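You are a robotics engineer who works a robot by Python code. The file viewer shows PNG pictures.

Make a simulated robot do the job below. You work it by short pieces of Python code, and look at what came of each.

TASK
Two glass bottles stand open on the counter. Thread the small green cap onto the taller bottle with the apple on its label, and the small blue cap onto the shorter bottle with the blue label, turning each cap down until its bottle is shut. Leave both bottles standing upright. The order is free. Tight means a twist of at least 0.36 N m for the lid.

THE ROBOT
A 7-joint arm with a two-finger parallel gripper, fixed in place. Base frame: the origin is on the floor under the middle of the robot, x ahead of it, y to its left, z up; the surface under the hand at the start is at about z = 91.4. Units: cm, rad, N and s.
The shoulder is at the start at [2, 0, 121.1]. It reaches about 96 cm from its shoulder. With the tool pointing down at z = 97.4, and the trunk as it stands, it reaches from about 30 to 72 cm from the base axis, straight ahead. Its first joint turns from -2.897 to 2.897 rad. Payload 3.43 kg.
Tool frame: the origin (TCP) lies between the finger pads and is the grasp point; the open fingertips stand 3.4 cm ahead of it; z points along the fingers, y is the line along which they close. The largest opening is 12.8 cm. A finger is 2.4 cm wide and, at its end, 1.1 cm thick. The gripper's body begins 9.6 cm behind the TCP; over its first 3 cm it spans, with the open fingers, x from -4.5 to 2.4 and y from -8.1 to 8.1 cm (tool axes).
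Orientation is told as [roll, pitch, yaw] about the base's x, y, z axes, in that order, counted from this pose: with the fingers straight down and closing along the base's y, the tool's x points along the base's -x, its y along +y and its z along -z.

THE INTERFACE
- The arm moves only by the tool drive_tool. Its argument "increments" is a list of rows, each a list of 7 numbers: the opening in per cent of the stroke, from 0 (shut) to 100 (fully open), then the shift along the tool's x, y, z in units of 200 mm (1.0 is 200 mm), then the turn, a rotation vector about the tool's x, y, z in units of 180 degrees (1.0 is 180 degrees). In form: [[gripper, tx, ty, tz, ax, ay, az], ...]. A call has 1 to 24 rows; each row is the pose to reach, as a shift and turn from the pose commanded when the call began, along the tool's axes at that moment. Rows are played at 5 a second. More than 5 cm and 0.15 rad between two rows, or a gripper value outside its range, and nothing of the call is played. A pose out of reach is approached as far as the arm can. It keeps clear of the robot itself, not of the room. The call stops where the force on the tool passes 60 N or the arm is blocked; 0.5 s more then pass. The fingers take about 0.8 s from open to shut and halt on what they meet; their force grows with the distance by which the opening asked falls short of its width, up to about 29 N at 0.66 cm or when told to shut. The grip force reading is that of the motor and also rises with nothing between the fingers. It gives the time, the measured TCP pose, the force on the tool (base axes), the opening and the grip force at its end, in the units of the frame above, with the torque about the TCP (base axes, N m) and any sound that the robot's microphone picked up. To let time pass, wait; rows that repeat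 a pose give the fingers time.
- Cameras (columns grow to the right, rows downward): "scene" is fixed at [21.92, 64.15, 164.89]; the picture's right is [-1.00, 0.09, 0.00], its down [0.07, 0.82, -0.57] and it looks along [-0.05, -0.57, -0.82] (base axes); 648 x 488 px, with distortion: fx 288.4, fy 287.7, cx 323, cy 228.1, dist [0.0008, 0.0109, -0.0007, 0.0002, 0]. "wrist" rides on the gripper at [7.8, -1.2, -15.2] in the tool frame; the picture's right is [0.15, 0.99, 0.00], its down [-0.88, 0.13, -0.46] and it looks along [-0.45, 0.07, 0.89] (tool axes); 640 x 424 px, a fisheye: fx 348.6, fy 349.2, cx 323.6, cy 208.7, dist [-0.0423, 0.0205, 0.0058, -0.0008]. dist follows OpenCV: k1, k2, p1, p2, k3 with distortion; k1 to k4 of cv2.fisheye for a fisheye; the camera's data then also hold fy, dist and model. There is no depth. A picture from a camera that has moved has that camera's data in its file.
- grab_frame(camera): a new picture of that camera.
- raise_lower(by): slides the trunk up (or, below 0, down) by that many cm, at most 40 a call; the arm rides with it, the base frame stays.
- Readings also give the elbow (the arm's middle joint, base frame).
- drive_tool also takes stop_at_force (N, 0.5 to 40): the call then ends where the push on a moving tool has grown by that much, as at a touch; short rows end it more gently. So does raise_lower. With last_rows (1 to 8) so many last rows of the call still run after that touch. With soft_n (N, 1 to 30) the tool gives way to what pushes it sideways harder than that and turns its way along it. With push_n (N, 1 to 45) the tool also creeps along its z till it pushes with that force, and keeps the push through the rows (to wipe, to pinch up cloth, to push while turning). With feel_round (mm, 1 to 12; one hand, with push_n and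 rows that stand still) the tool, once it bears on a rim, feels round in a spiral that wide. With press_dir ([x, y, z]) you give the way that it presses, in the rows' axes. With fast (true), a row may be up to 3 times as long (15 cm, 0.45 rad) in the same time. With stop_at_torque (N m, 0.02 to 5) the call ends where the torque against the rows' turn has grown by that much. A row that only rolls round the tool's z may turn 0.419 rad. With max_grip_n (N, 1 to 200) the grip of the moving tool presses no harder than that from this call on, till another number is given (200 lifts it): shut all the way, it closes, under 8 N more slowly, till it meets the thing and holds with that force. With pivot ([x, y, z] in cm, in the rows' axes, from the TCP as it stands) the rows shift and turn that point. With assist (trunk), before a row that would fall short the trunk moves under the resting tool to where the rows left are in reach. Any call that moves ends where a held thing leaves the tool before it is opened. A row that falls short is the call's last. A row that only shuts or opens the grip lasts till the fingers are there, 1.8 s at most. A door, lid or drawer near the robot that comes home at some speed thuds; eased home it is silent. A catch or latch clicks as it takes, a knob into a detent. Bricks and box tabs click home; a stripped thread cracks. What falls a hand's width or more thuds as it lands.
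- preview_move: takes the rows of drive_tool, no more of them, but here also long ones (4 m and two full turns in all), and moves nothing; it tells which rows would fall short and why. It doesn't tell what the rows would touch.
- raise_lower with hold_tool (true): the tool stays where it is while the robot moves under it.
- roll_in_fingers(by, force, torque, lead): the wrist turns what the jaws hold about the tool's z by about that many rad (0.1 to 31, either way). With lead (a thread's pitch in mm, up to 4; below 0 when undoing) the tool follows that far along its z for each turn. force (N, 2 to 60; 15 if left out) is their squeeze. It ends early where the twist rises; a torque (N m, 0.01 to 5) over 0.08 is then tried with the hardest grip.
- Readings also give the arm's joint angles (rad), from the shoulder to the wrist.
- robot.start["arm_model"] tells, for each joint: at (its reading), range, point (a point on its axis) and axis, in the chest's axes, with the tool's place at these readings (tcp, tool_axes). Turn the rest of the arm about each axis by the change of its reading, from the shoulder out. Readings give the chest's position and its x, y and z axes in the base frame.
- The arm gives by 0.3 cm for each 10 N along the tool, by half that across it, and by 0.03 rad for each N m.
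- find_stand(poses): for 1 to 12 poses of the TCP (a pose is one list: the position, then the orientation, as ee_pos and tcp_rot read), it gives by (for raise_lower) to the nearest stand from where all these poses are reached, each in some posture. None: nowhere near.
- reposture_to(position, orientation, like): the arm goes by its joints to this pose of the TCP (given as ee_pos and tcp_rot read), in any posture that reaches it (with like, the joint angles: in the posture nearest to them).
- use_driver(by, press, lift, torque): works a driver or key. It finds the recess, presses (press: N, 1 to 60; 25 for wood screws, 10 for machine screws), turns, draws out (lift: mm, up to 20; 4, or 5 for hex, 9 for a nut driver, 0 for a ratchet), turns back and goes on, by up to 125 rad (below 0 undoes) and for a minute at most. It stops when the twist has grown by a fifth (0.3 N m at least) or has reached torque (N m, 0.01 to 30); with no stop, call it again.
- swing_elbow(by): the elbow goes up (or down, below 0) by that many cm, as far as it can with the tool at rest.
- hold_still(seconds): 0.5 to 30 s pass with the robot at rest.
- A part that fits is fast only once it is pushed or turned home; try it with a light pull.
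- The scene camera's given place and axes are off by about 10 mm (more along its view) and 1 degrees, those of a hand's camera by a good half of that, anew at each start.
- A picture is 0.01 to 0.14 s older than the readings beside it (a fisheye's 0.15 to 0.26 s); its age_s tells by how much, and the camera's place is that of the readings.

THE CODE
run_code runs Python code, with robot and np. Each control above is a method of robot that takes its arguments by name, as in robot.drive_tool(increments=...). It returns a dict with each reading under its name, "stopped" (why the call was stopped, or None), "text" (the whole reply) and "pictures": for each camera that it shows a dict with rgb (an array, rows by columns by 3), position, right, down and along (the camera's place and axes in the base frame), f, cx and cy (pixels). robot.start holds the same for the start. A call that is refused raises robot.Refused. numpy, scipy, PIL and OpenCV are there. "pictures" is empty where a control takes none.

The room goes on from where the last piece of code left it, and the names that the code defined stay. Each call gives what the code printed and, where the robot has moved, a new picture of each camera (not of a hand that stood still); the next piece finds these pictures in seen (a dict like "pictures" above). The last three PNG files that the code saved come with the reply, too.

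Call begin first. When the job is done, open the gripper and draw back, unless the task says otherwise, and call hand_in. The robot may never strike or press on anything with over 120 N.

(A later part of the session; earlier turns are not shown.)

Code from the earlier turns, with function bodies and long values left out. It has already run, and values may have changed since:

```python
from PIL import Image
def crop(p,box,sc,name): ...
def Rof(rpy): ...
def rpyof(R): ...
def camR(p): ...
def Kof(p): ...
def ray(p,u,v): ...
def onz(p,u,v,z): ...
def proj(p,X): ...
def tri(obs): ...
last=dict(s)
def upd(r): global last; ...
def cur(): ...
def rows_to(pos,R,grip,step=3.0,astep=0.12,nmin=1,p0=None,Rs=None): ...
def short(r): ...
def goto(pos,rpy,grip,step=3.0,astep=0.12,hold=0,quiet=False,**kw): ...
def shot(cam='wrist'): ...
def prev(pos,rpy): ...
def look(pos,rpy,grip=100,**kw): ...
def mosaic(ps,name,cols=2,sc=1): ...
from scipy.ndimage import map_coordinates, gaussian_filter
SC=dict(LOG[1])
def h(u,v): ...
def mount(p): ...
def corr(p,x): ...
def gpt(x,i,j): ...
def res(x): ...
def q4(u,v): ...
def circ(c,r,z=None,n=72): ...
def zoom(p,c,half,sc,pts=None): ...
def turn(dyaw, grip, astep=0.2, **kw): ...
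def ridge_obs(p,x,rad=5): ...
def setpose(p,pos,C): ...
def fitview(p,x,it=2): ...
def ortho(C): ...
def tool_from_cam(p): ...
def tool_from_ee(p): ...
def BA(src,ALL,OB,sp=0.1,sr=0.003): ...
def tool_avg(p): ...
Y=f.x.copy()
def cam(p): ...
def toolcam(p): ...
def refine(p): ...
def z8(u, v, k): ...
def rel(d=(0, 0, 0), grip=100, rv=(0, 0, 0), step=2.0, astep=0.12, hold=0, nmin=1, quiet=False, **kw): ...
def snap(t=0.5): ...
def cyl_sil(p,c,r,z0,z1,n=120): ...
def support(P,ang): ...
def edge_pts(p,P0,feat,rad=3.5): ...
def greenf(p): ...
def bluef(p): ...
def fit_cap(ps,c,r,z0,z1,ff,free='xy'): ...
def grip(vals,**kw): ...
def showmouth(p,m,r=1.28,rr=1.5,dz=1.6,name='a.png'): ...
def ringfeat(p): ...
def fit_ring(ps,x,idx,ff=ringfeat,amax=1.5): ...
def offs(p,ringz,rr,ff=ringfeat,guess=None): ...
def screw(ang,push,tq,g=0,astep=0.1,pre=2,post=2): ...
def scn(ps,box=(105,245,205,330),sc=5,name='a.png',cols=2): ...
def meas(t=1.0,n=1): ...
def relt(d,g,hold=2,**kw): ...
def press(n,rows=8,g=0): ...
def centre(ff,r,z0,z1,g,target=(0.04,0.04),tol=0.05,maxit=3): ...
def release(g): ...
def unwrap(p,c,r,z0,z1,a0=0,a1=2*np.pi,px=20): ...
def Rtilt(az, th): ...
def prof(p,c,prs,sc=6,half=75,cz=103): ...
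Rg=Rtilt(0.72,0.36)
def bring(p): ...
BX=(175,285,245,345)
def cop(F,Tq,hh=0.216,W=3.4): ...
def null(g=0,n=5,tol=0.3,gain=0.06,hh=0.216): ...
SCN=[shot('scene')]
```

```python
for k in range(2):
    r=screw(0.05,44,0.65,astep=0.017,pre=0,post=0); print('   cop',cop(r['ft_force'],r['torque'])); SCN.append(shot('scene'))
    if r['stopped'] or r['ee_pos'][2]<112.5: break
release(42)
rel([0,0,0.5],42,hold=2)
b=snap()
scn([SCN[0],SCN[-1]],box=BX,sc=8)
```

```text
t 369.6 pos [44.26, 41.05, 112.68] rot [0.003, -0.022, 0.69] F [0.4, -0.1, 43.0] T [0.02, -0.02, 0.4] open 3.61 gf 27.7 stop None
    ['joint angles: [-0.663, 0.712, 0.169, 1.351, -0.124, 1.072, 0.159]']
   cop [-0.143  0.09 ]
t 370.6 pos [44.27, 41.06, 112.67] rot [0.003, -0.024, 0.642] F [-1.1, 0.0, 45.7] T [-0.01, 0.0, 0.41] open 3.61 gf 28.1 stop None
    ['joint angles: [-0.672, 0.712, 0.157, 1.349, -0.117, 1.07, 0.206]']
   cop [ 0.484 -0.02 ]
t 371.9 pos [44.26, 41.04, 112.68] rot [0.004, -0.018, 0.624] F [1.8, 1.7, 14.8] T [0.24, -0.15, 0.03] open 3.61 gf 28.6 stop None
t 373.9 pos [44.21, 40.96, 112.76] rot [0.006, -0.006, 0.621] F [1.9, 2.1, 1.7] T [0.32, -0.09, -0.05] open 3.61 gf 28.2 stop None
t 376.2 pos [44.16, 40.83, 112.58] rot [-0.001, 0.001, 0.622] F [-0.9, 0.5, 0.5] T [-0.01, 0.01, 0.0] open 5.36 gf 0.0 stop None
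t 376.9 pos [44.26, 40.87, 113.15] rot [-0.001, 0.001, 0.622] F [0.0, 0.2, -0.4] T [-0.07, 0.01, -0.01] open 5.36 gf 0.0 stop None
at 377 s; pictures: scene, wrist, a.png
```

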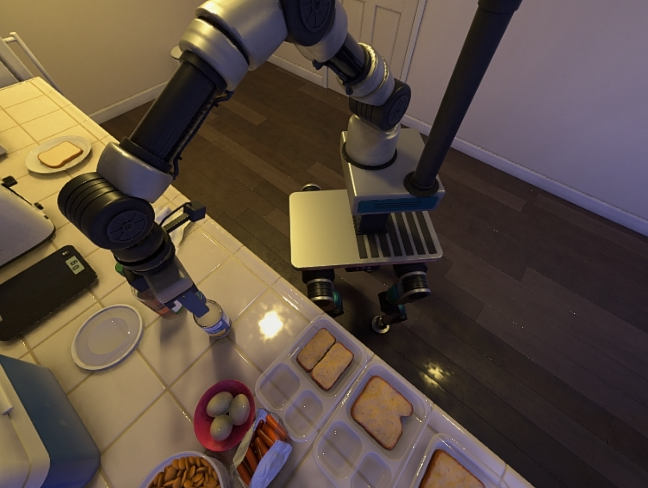

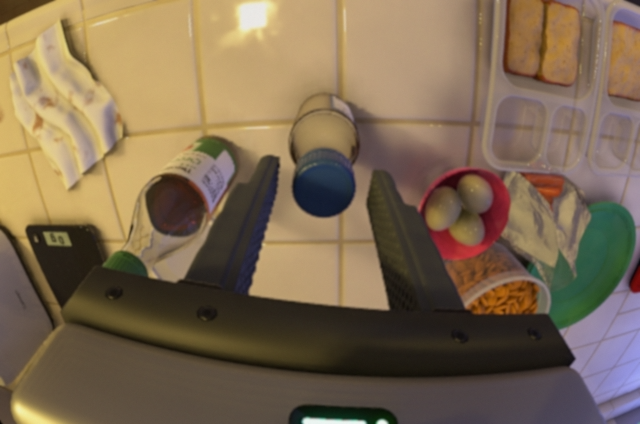

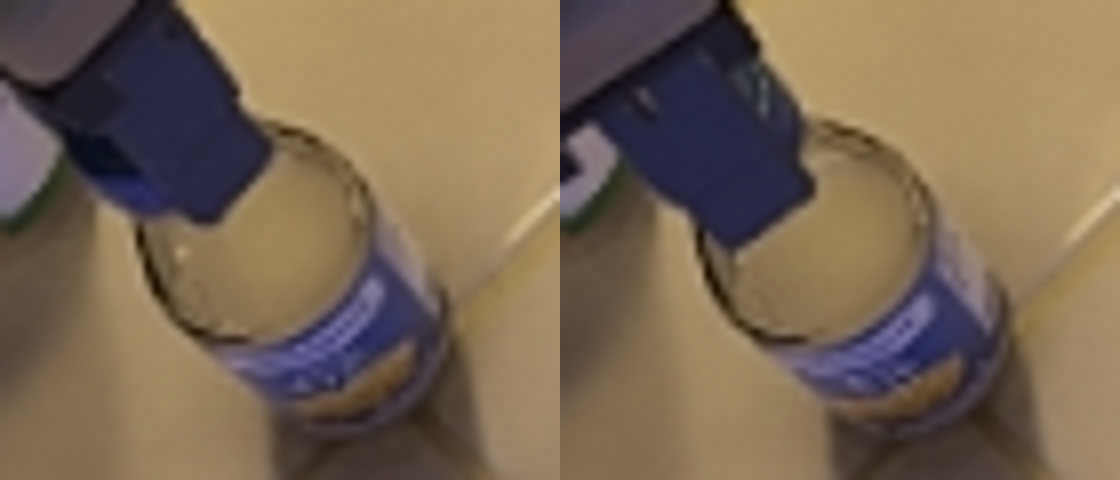

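```python
goto([44.3,40.95,113.0],[0,0,0.0],42,hold=2)
b=centre(bluef,1.82,4.1,2.1,42,tol=0.06,target=(0.03,0.03))
t=refine(b)['tcp']; print(t)
sN=shot('scene')
u0=unwrap(corr(SC,Y),[54.8,53.03],2.97,91.4,101,0.8,4.4,px=40); u1=unwrap(corr(sN,Y),t,2.97,91.4,101,0.8,4.4,px=40)
mosaic([u0,u1],'a.png',cols=1)
```

```text
t 379.2 pos [44.19, 41.0, 112.99] rot [-0.001, 0.002, -0.004] F [0.4, -0.7, -1.1] T [0.03, 0.03, -0.04] open 5.36 gf 0.0 stop None
offset [-0.009 -0.053] 0.20957141276392122 [ 44.157  40.994 112.978]
[ 44.232  40.936 112.993]
at 380 s; pictures: scene, wrist, a.png
```

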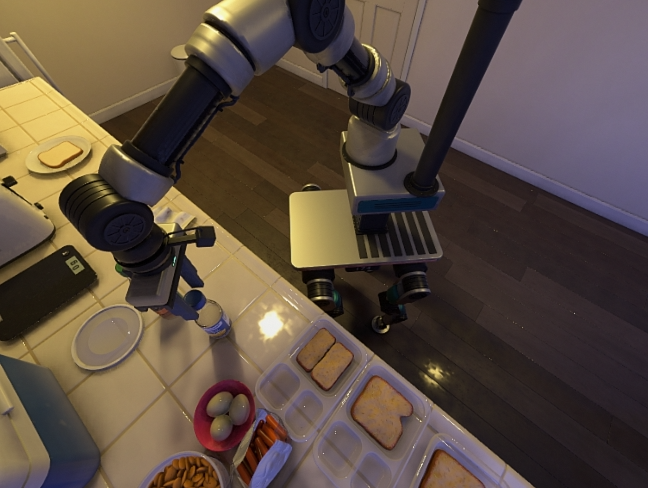

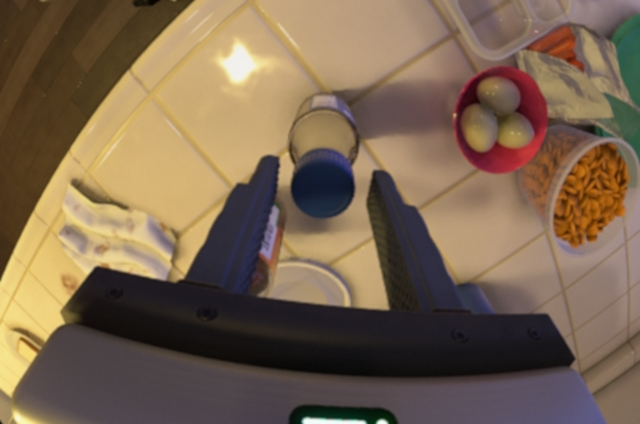

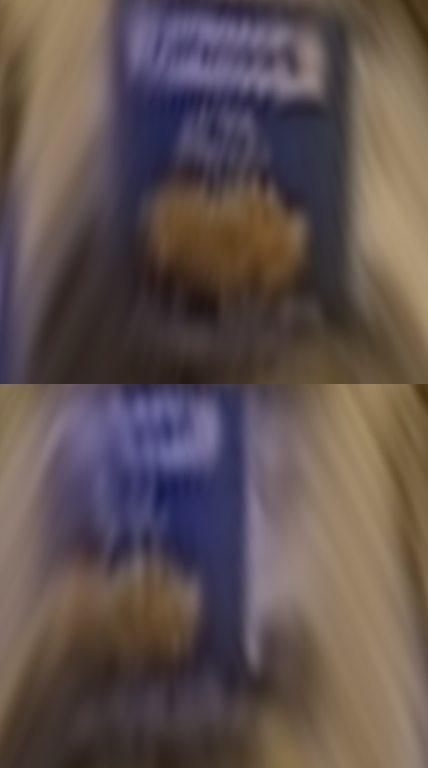

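```python
rel([0,0,-0.15],42,hold=1)
grip([34,31,28,20,0,0])
rel([0,0,1.2],0,step=0.25,hold=2); meas(0.5,2)
rel([0,0,0],0,rv=[0,0,0.87],astep=0.08,hold=3); meas(0.5,2)
rel([0,0,-1.7],0,step=0.12,stop_at_force=3); F,_=meas(0.5,2)
rel([0,0,min(0,F[2])*0.05],0,hold=2); meas(0.5,2)
grip([26,29,32,36,42,55,55])
b=snap(); qb=refine(b); xb,e=fit_cap([qb],qb['tcp'][:2],1.82,108.85,110.85,bluef,'xy'); print(qb['tcp'],xb,e)
rel([0,0,4],55,step=1.2)
```

```text
t 380.3 pos [44.25, 41.0, 112.84] rot [-0.001, 0.002, -0.004] F [-0.4, 0.1, 0.5] T [0.0, 0.0, -0.02] open 5.36 gf 0.0 stop None
t 381.9 pos [44.25, 40.98, 112.79] rot [-0.001, 0.002, -0.004] F [0.8, -0.7, 0.1] T [-0.01, -0.01, -0.01] open 3.66 gf 28.1 stop None
t 383.4 pos [44.15, 41.0, 113.91] rot [-0.003, 0.002, -0.004] F [-0.3, 0.0, -4.7] T [0.01, -0.04, 0.03] open 3.66 gf 29.0 stop None
pos [44.14, 41.0, 113.91] rot [-0.003, 0.002, -0.004] Fm [ 0.05 -0.42 -3.96] Tm [-0.015  0.    -0.01 ] open 3.66 28.4
t 387.3 pos [44.26, 40.95, 114.07] rot [0.001, 0.0, 0.864] F [0.3, -0.2, -4.5] T [0.02, 0.01, 0.0] open 3.66 gf 28.8 stop None
pos [44.26, 40.95, 114.07] rot [0.001, 0.0, 0.864] Fm [ 0.06   0.06  -3.715] Tm [0.04  0.015 0.025] open 3.66 28.5
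t 391.5 pos [44.13, 40.98, 112.73] rot [0.001, 0.0, 0.864] F [0.4, 1.1, -2.9] T [0.02, 0.0, -0.01] open 3.66 gf 27.8 stop stopped in row 13: the force on the tool changed by as much as was asked; the commanded pose now lies on the row's line, as far along as the tool got
pos [44.14, 40.98, 112.73] rot [0.001, 0.002, 0.864] Fm [ 0.135  0.08  -2.445] Tm [-0.01 -0.01 -0.01] open 3.66 27.6
t 393.2 pos [44.14, 40.99, 112.73] rot [0.001, 0.0, 0.864] F [-0.2, -0.5, -1.5] T [-0.03, 0.04, 0.02] open 3.66 gf 28.6 stop None
pos [44.13, 40.99, 112.73] rot [0.001, 0.0, 0.864] Fm [-0.35   0.045 -0.09 ] Tm [-0.005  0.02   0.01 ] open 3.66 28.0
t 396.4 pos [44.31, 40.98, 112.72] rot [0.001, 0.0, 0.864] F [0.0, -1.0, -0.8] T [0.01, 0.01, -0.03] open 7.02 gf 0.1 stop None
[ 44.266  40.943 112.704] [ 44.202  40.952   1.82  108.85  110.85 ] 0.24969433607097358
t 398.4 pos [44.23, 40.98, 116.69] rot [0.001, 0.0, 0.864] F [1.0, 0.4, -0.3] T [0.02, -0.01, 0.02] open 7.02 gf 0.1 stop None
at 398 s; pictures: scene, wrist
```

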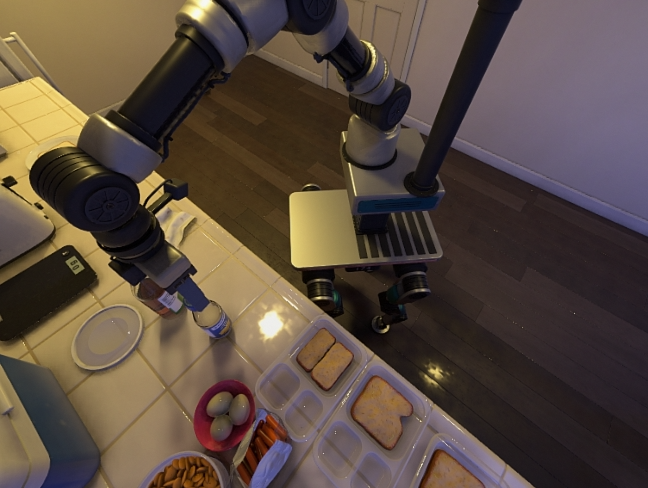

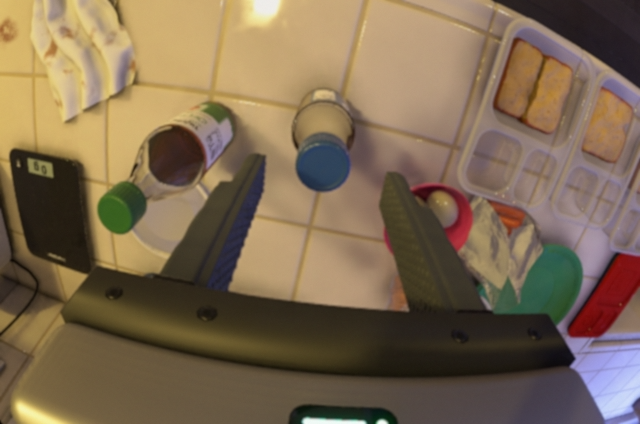

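```python
gp=np.array([44.22,40.95,110.0]); tg=gp-Rg[:,2]*1.9
goto(tg-Rg[:,2]*4.5,Rg,55,step=1.5,astep=0.08,hold=1)
goto(tg,Rg,55,step=0.8,hold=2,stop_at_force=5)
b=snap(); qb=refine(b); xb,e=fit_cap([qb],gp[:2],1.82,108.85,110.85,bluef,'xy'); d=qb['R'].T@(np.array([xb[0],xb[1],110.0])-qb['tcp']); print(qb['tcp'],xb,e,d)
if abs(d[1]-0.03)>0.05 and abs(d[1])<0.5: relt([0,d[1]-0.03,0],55)
grip([42,36,33,31,29,27,22,15,0,0]); meas(0.5,2)
rel([0,0,1.6],0,step=0.25,hold=3); meas(0.5,2)
```

```text
t 400.0 pos [42.49, 39.41, 116.02] rot [-0.006, -0.36, 0.727] F [0.2, -0.2, 0.2] T [-0.01, -0.01, -0.04] open 7.02 gf 0.1 stop None
t 402.4 pos [43.81, 40.55, 111.72] rot [0.001, -0.365, 0.717] F [-0.8, 0.0, 0.0] T [-0.02, -0.02, -0.01] open 7.02 gf 0.1 stop None
[ 43.772  40.537 111.714] [ 44.181  40.919   1.82  108.85  110.85 ] 0.36772562003770304 [0.091 0.02  1.8  ]
t 405.5 pos [43.82, 40.54, 111.71] rot [0.0, -0.368, 0.715] F [0.2, 0.4, -0.7] T [-0.01, -0.01, 0.01] open 3.64 gf 28.5 stop None
pos [43.82, 40.54, 111.71] rot [0.0, -0.368, 0.715] Fm [ 0.13  -0.175 -0.005] Tm [-0.02   0.015 -0.005] open 3.64 28.5
t 408.6 pos [43.84, 40.64, 113.4] rot [0.001, -0.364, 0.717] F [-0.5, -0.3, -4.2] T [-0.07, 0.02, -0.01] open 3.64 gf 28.5 stop None
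pos [43.84, 40.63, 113.39] rot [0.001, -0.366, 0.717] Fm [-0.03  -0.115 -3.765] Tm [-0.02  -0.005  0.   ] open 3.64 28.1
at 410 s; pictures: scene, wrist
```

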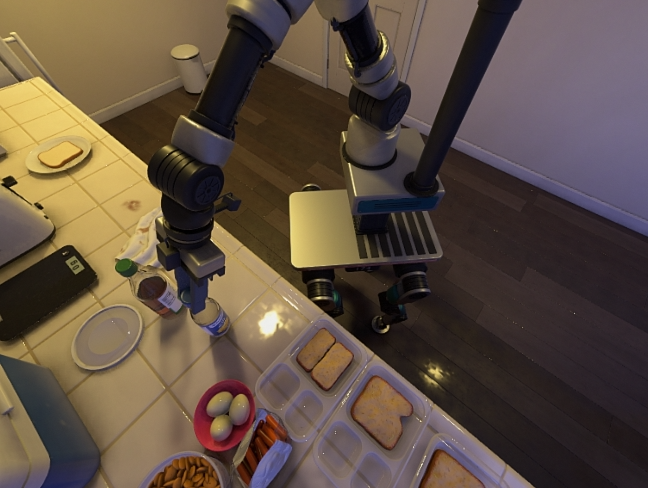

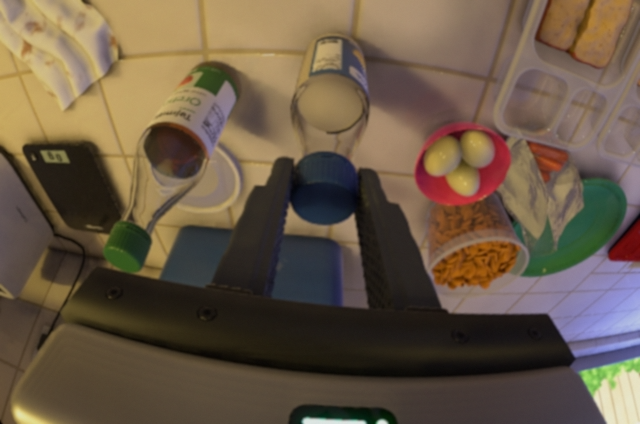

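```python
p0,Rn=cur(); print(prev(p0+np.array([10.55,12.0,0]),Rn))
rel([10.55,12.0,0],0,step=0.8,hold=3); meas(0.5,2)
rel([0,0,-2.3],0,step=0.12,stop_at_force=3); F,_=meas(0.5,2)
rel([0,0,min(0,F[2])*0.05],0,hold=2); meas(0.5,2)
```

```text
every row is in reach
t 414.3 pos [54.16, 52.4, 113.25] rot [0.001, -0.366, 0.717] F [-1.0, -0.4, -4.1] T [-0.01, 0.03, -0.01] open 3.64 gf 28.6 stop None
pos [54.17, 52.38, 113.25] rot [0.001, -0.366, 0.717] Fm [ 0.145 -0.19  -3.59 ] Tm [-0.03   0.035  0.02 ] open 3.64 28.3
t 419.3 pos [54.26, 52.48, 111.75] rot [0.0, -0.365, 0.715] F [0.5, -0.6, -1.8] T [0.0, 0.0, -0.03] open 3.64 gf 28.6 stop stopped in row 17: the force on the tool changed by as much as was asked; the commanded pose now lies on the row's line, as far along as the tool got
pos [54.26, 52.49, 111.75] rot [0.0, -0.365, 0.715] Fm [ 0.     0.425 -2.055] Tm [0.04  0.015 0.01 ] open 3.64 28.4
t 421.0 pos [54.27, 52.43, 111.75] rot [0.0, -0.367, 0.715] F [-0.1, 0.4, -1.3] T [0.03, 0.01, 0.0] open 3.64 gf 28.7 stop None
pos [54.42, 52.42, 111.59] rot [0.0, -0.367, 0.715] Fm [-0.345  0.88  -0.32 ] Tm [ 0.095 -0.02  -0.01 ] open 3.64 28.4
at 422 s; pictures: scene, wrist
```

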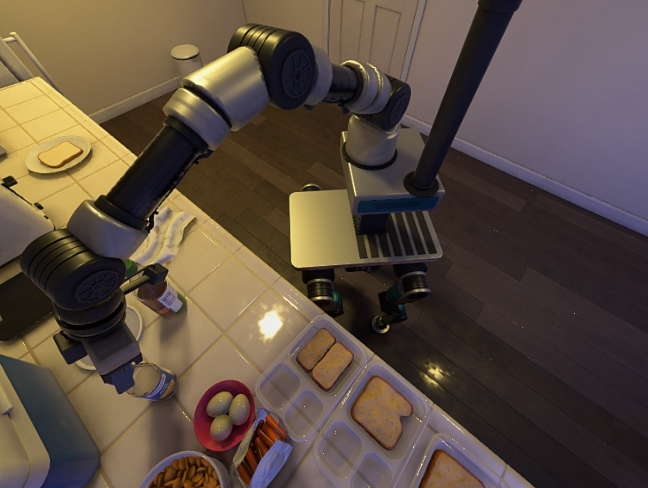

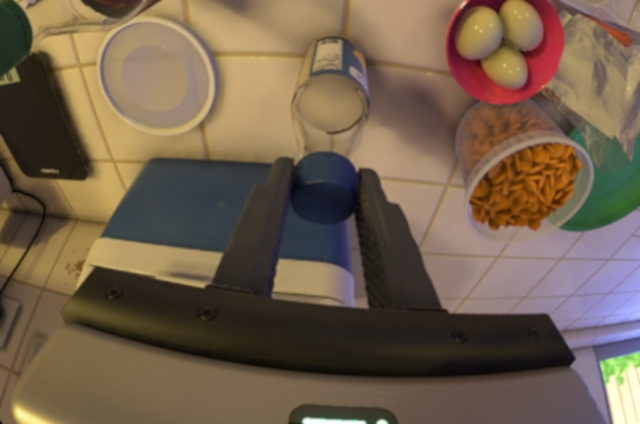

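```python
grip([24,27,29,31,34,40,50,60,60])
rel(-Rg[:,2]*6+np.array([0,0,1.0]),60,step=1.2)
goto([45,42,122],Rg,100,step=2)
goto([44,37,119],Rtilt(0.6,0.55),100,step=2,astep=0.08,hold=1); print(last['joint angles'])
f1=snap(); qf=refine(f1)
mosaic([zoom(qf,proj(qf,[56.75,34.83,113.5])[0],45,7),zoom(qf,proj(qf,[54.8,53,109])[0],45,7)],'a.png')
```

```text
t 424.6 pos [54.25, 52.47, 111.49] rot [-0.002, -0.364, 0.715] F [-0.6, -0.4, -0.7] T [-0.03, 0.01, 0.01] open 7.68 gf 0.0 stop None
t 426.4 pos [52.76, 51.05, 118.34] rot [-0.002, -0.364, 0.715] F [-0.2, -0.9, 0.1] T [-0.03, 0.01, 0.0] open 7.68 gf 0.1 stop None
t 428.6 pos [45.1, 42.15, 121.84] rot [0.005, -0.361, 0.723] F [0.3, 0.3, 0.1] T [0.0, 0.02, -0.04] open 12.8 gf 0.1 stop None
t 429.7 pos [43.95, 36.89, 119.26] rot [0.001, -0.548, 0.598] F [-0.4, 0.5, 0.5] T [-0.03, 0.02, -0.01] open 12.8 gf 0.0 stop None
[-0.709, 0.269, 0.056, 1.967, -0.271, 0.377, 0.384]
at 430 s; pictures: scene, wrist, a.png
```

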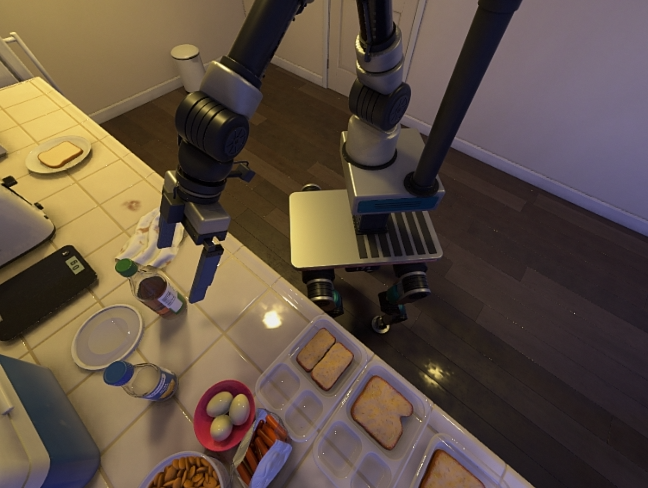

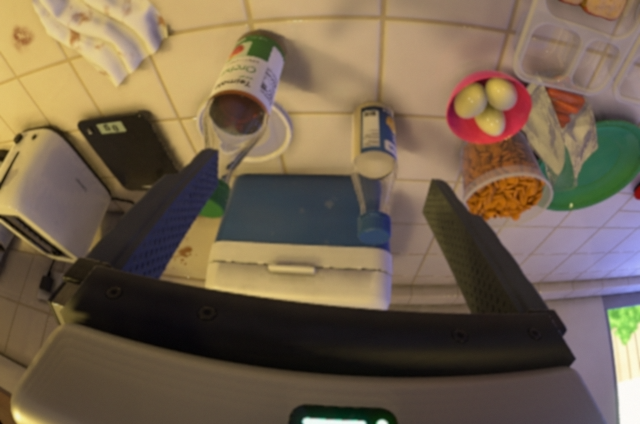

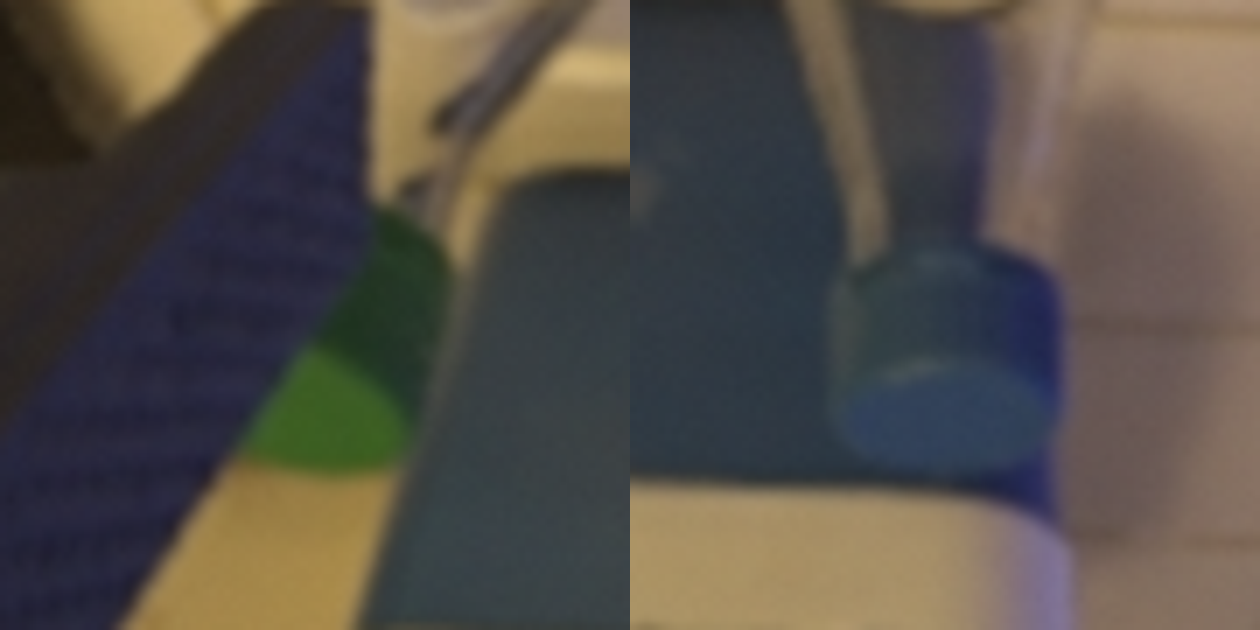

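```python
goto([36,30,132],[0,0,0.5],100,step=2.5)
goto([22,36,138],[0,0,0.3],100,step=2.5,hold=2)
upd(robot.hold_still(seconds=2)); sF=shot('scene')
box=(0,120,480,488)
mosaic([np.array(Image.fromarray(p['rgb']).crop(box)) for p in (SC,sF)],'a.png',sc=1.6)
dd=np.abs(gaussian_filter(SC['rgb'].astype(float),(1,1,0))-gaussian_filter(sF['rgb'].astype(float),(1,1,0))).max(2)
Image.fromarray(np.clip(dd*4,0,255).astype(np.uint8)).resize((972,732)).save('b.png')
crop(sF,(85,240,215,420),5,'c.png')
```

```text
t 432.2 pos [35.97, 29.96, 131.95] rot [0.0, -0.003, 0.501] F [0.4, -0.1, 0.1] T [-0.01, 0.0, 0.01] open 12.8 gf 0.1 stop None
t 434.5 pos [22.07, 36.05, 138.05] rot [-0.003, 0.007, 0.302] F [0.0, -0.1, 0.9] T [0.04, 0.01, 0.01] open 12.8 gf 0.1 stop None
at 436 s; pictures: scene, wrist, a.png, b.png, c.png
```

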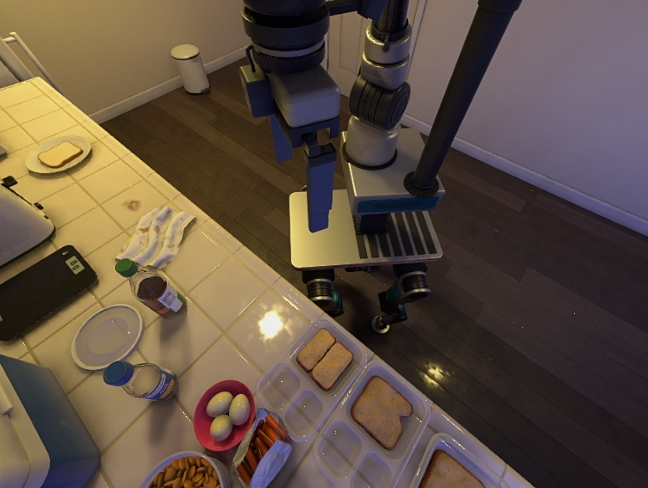

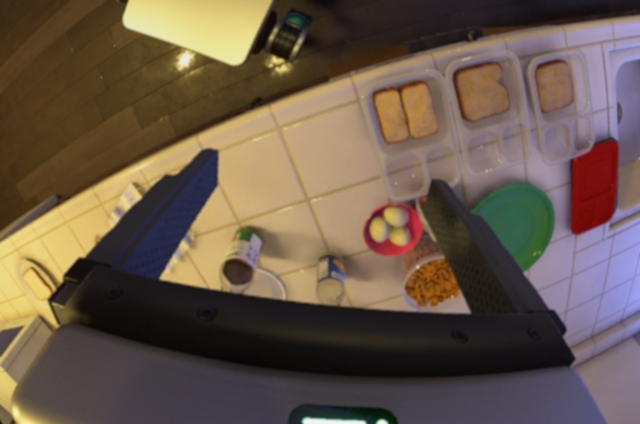

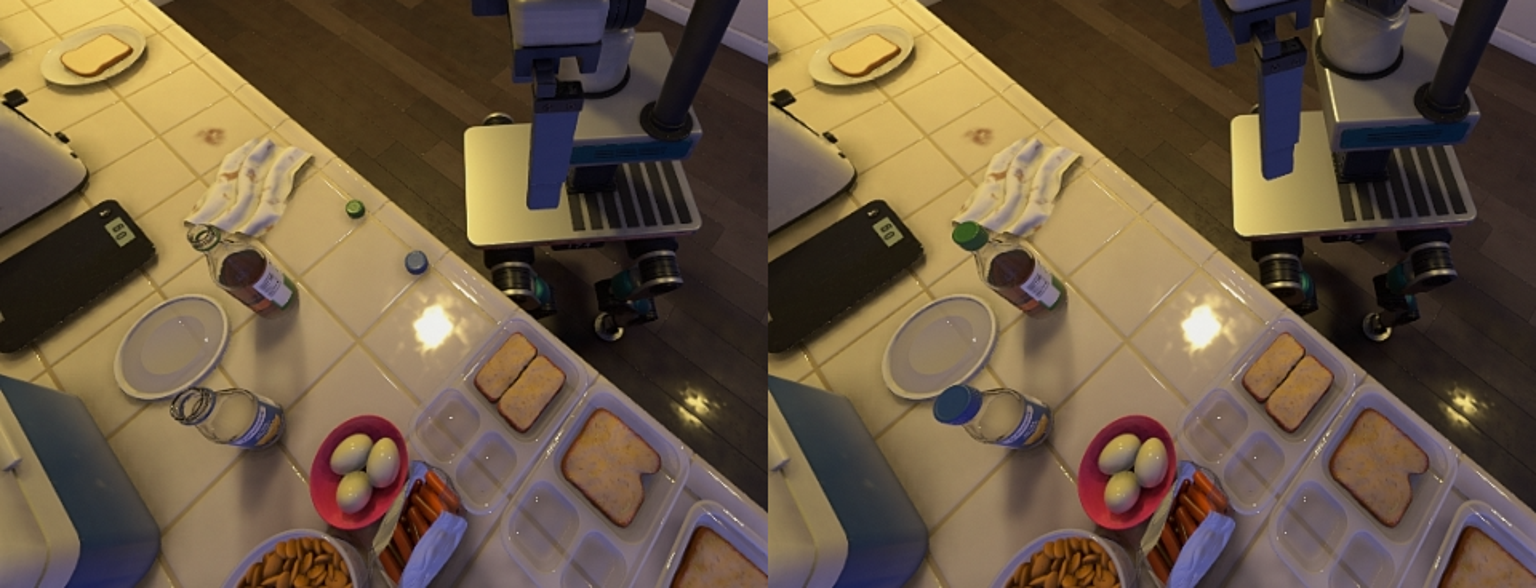

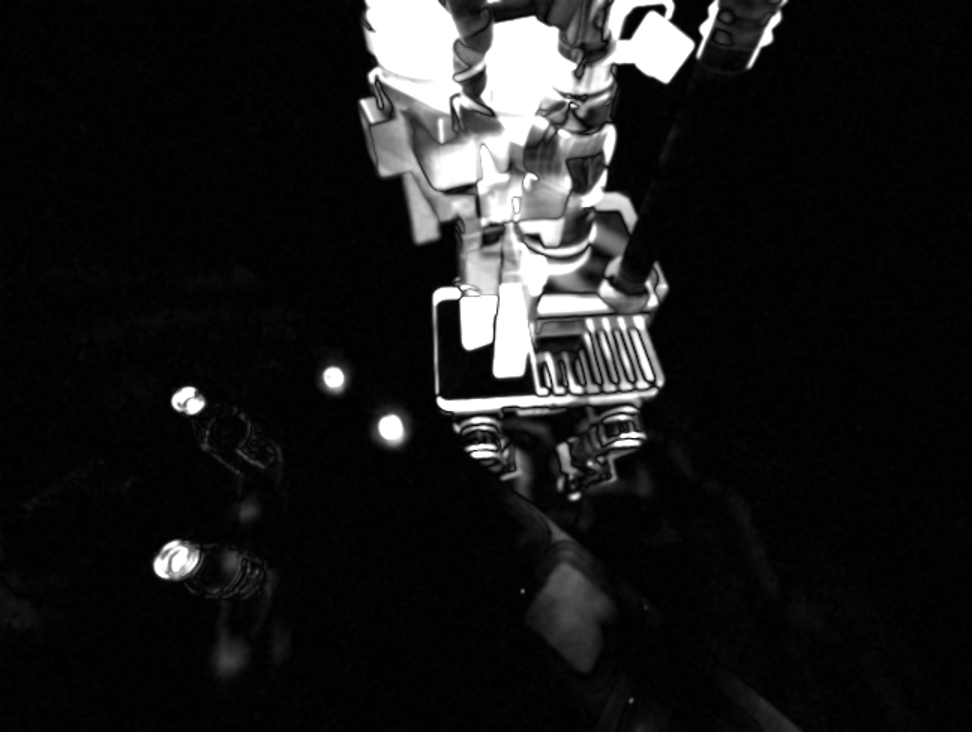

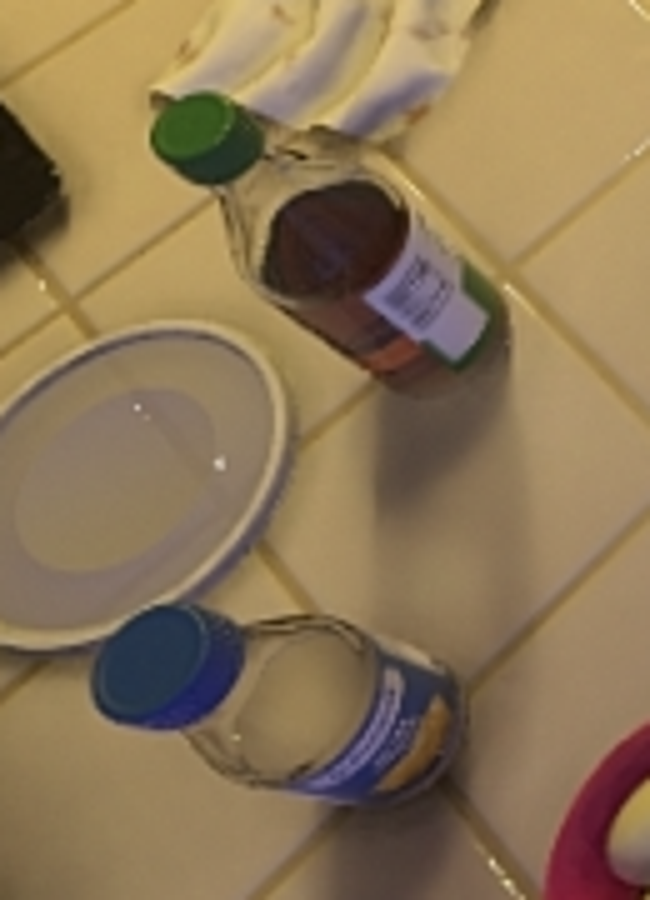

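Request:
hand_in()

```text
Handed in.
```

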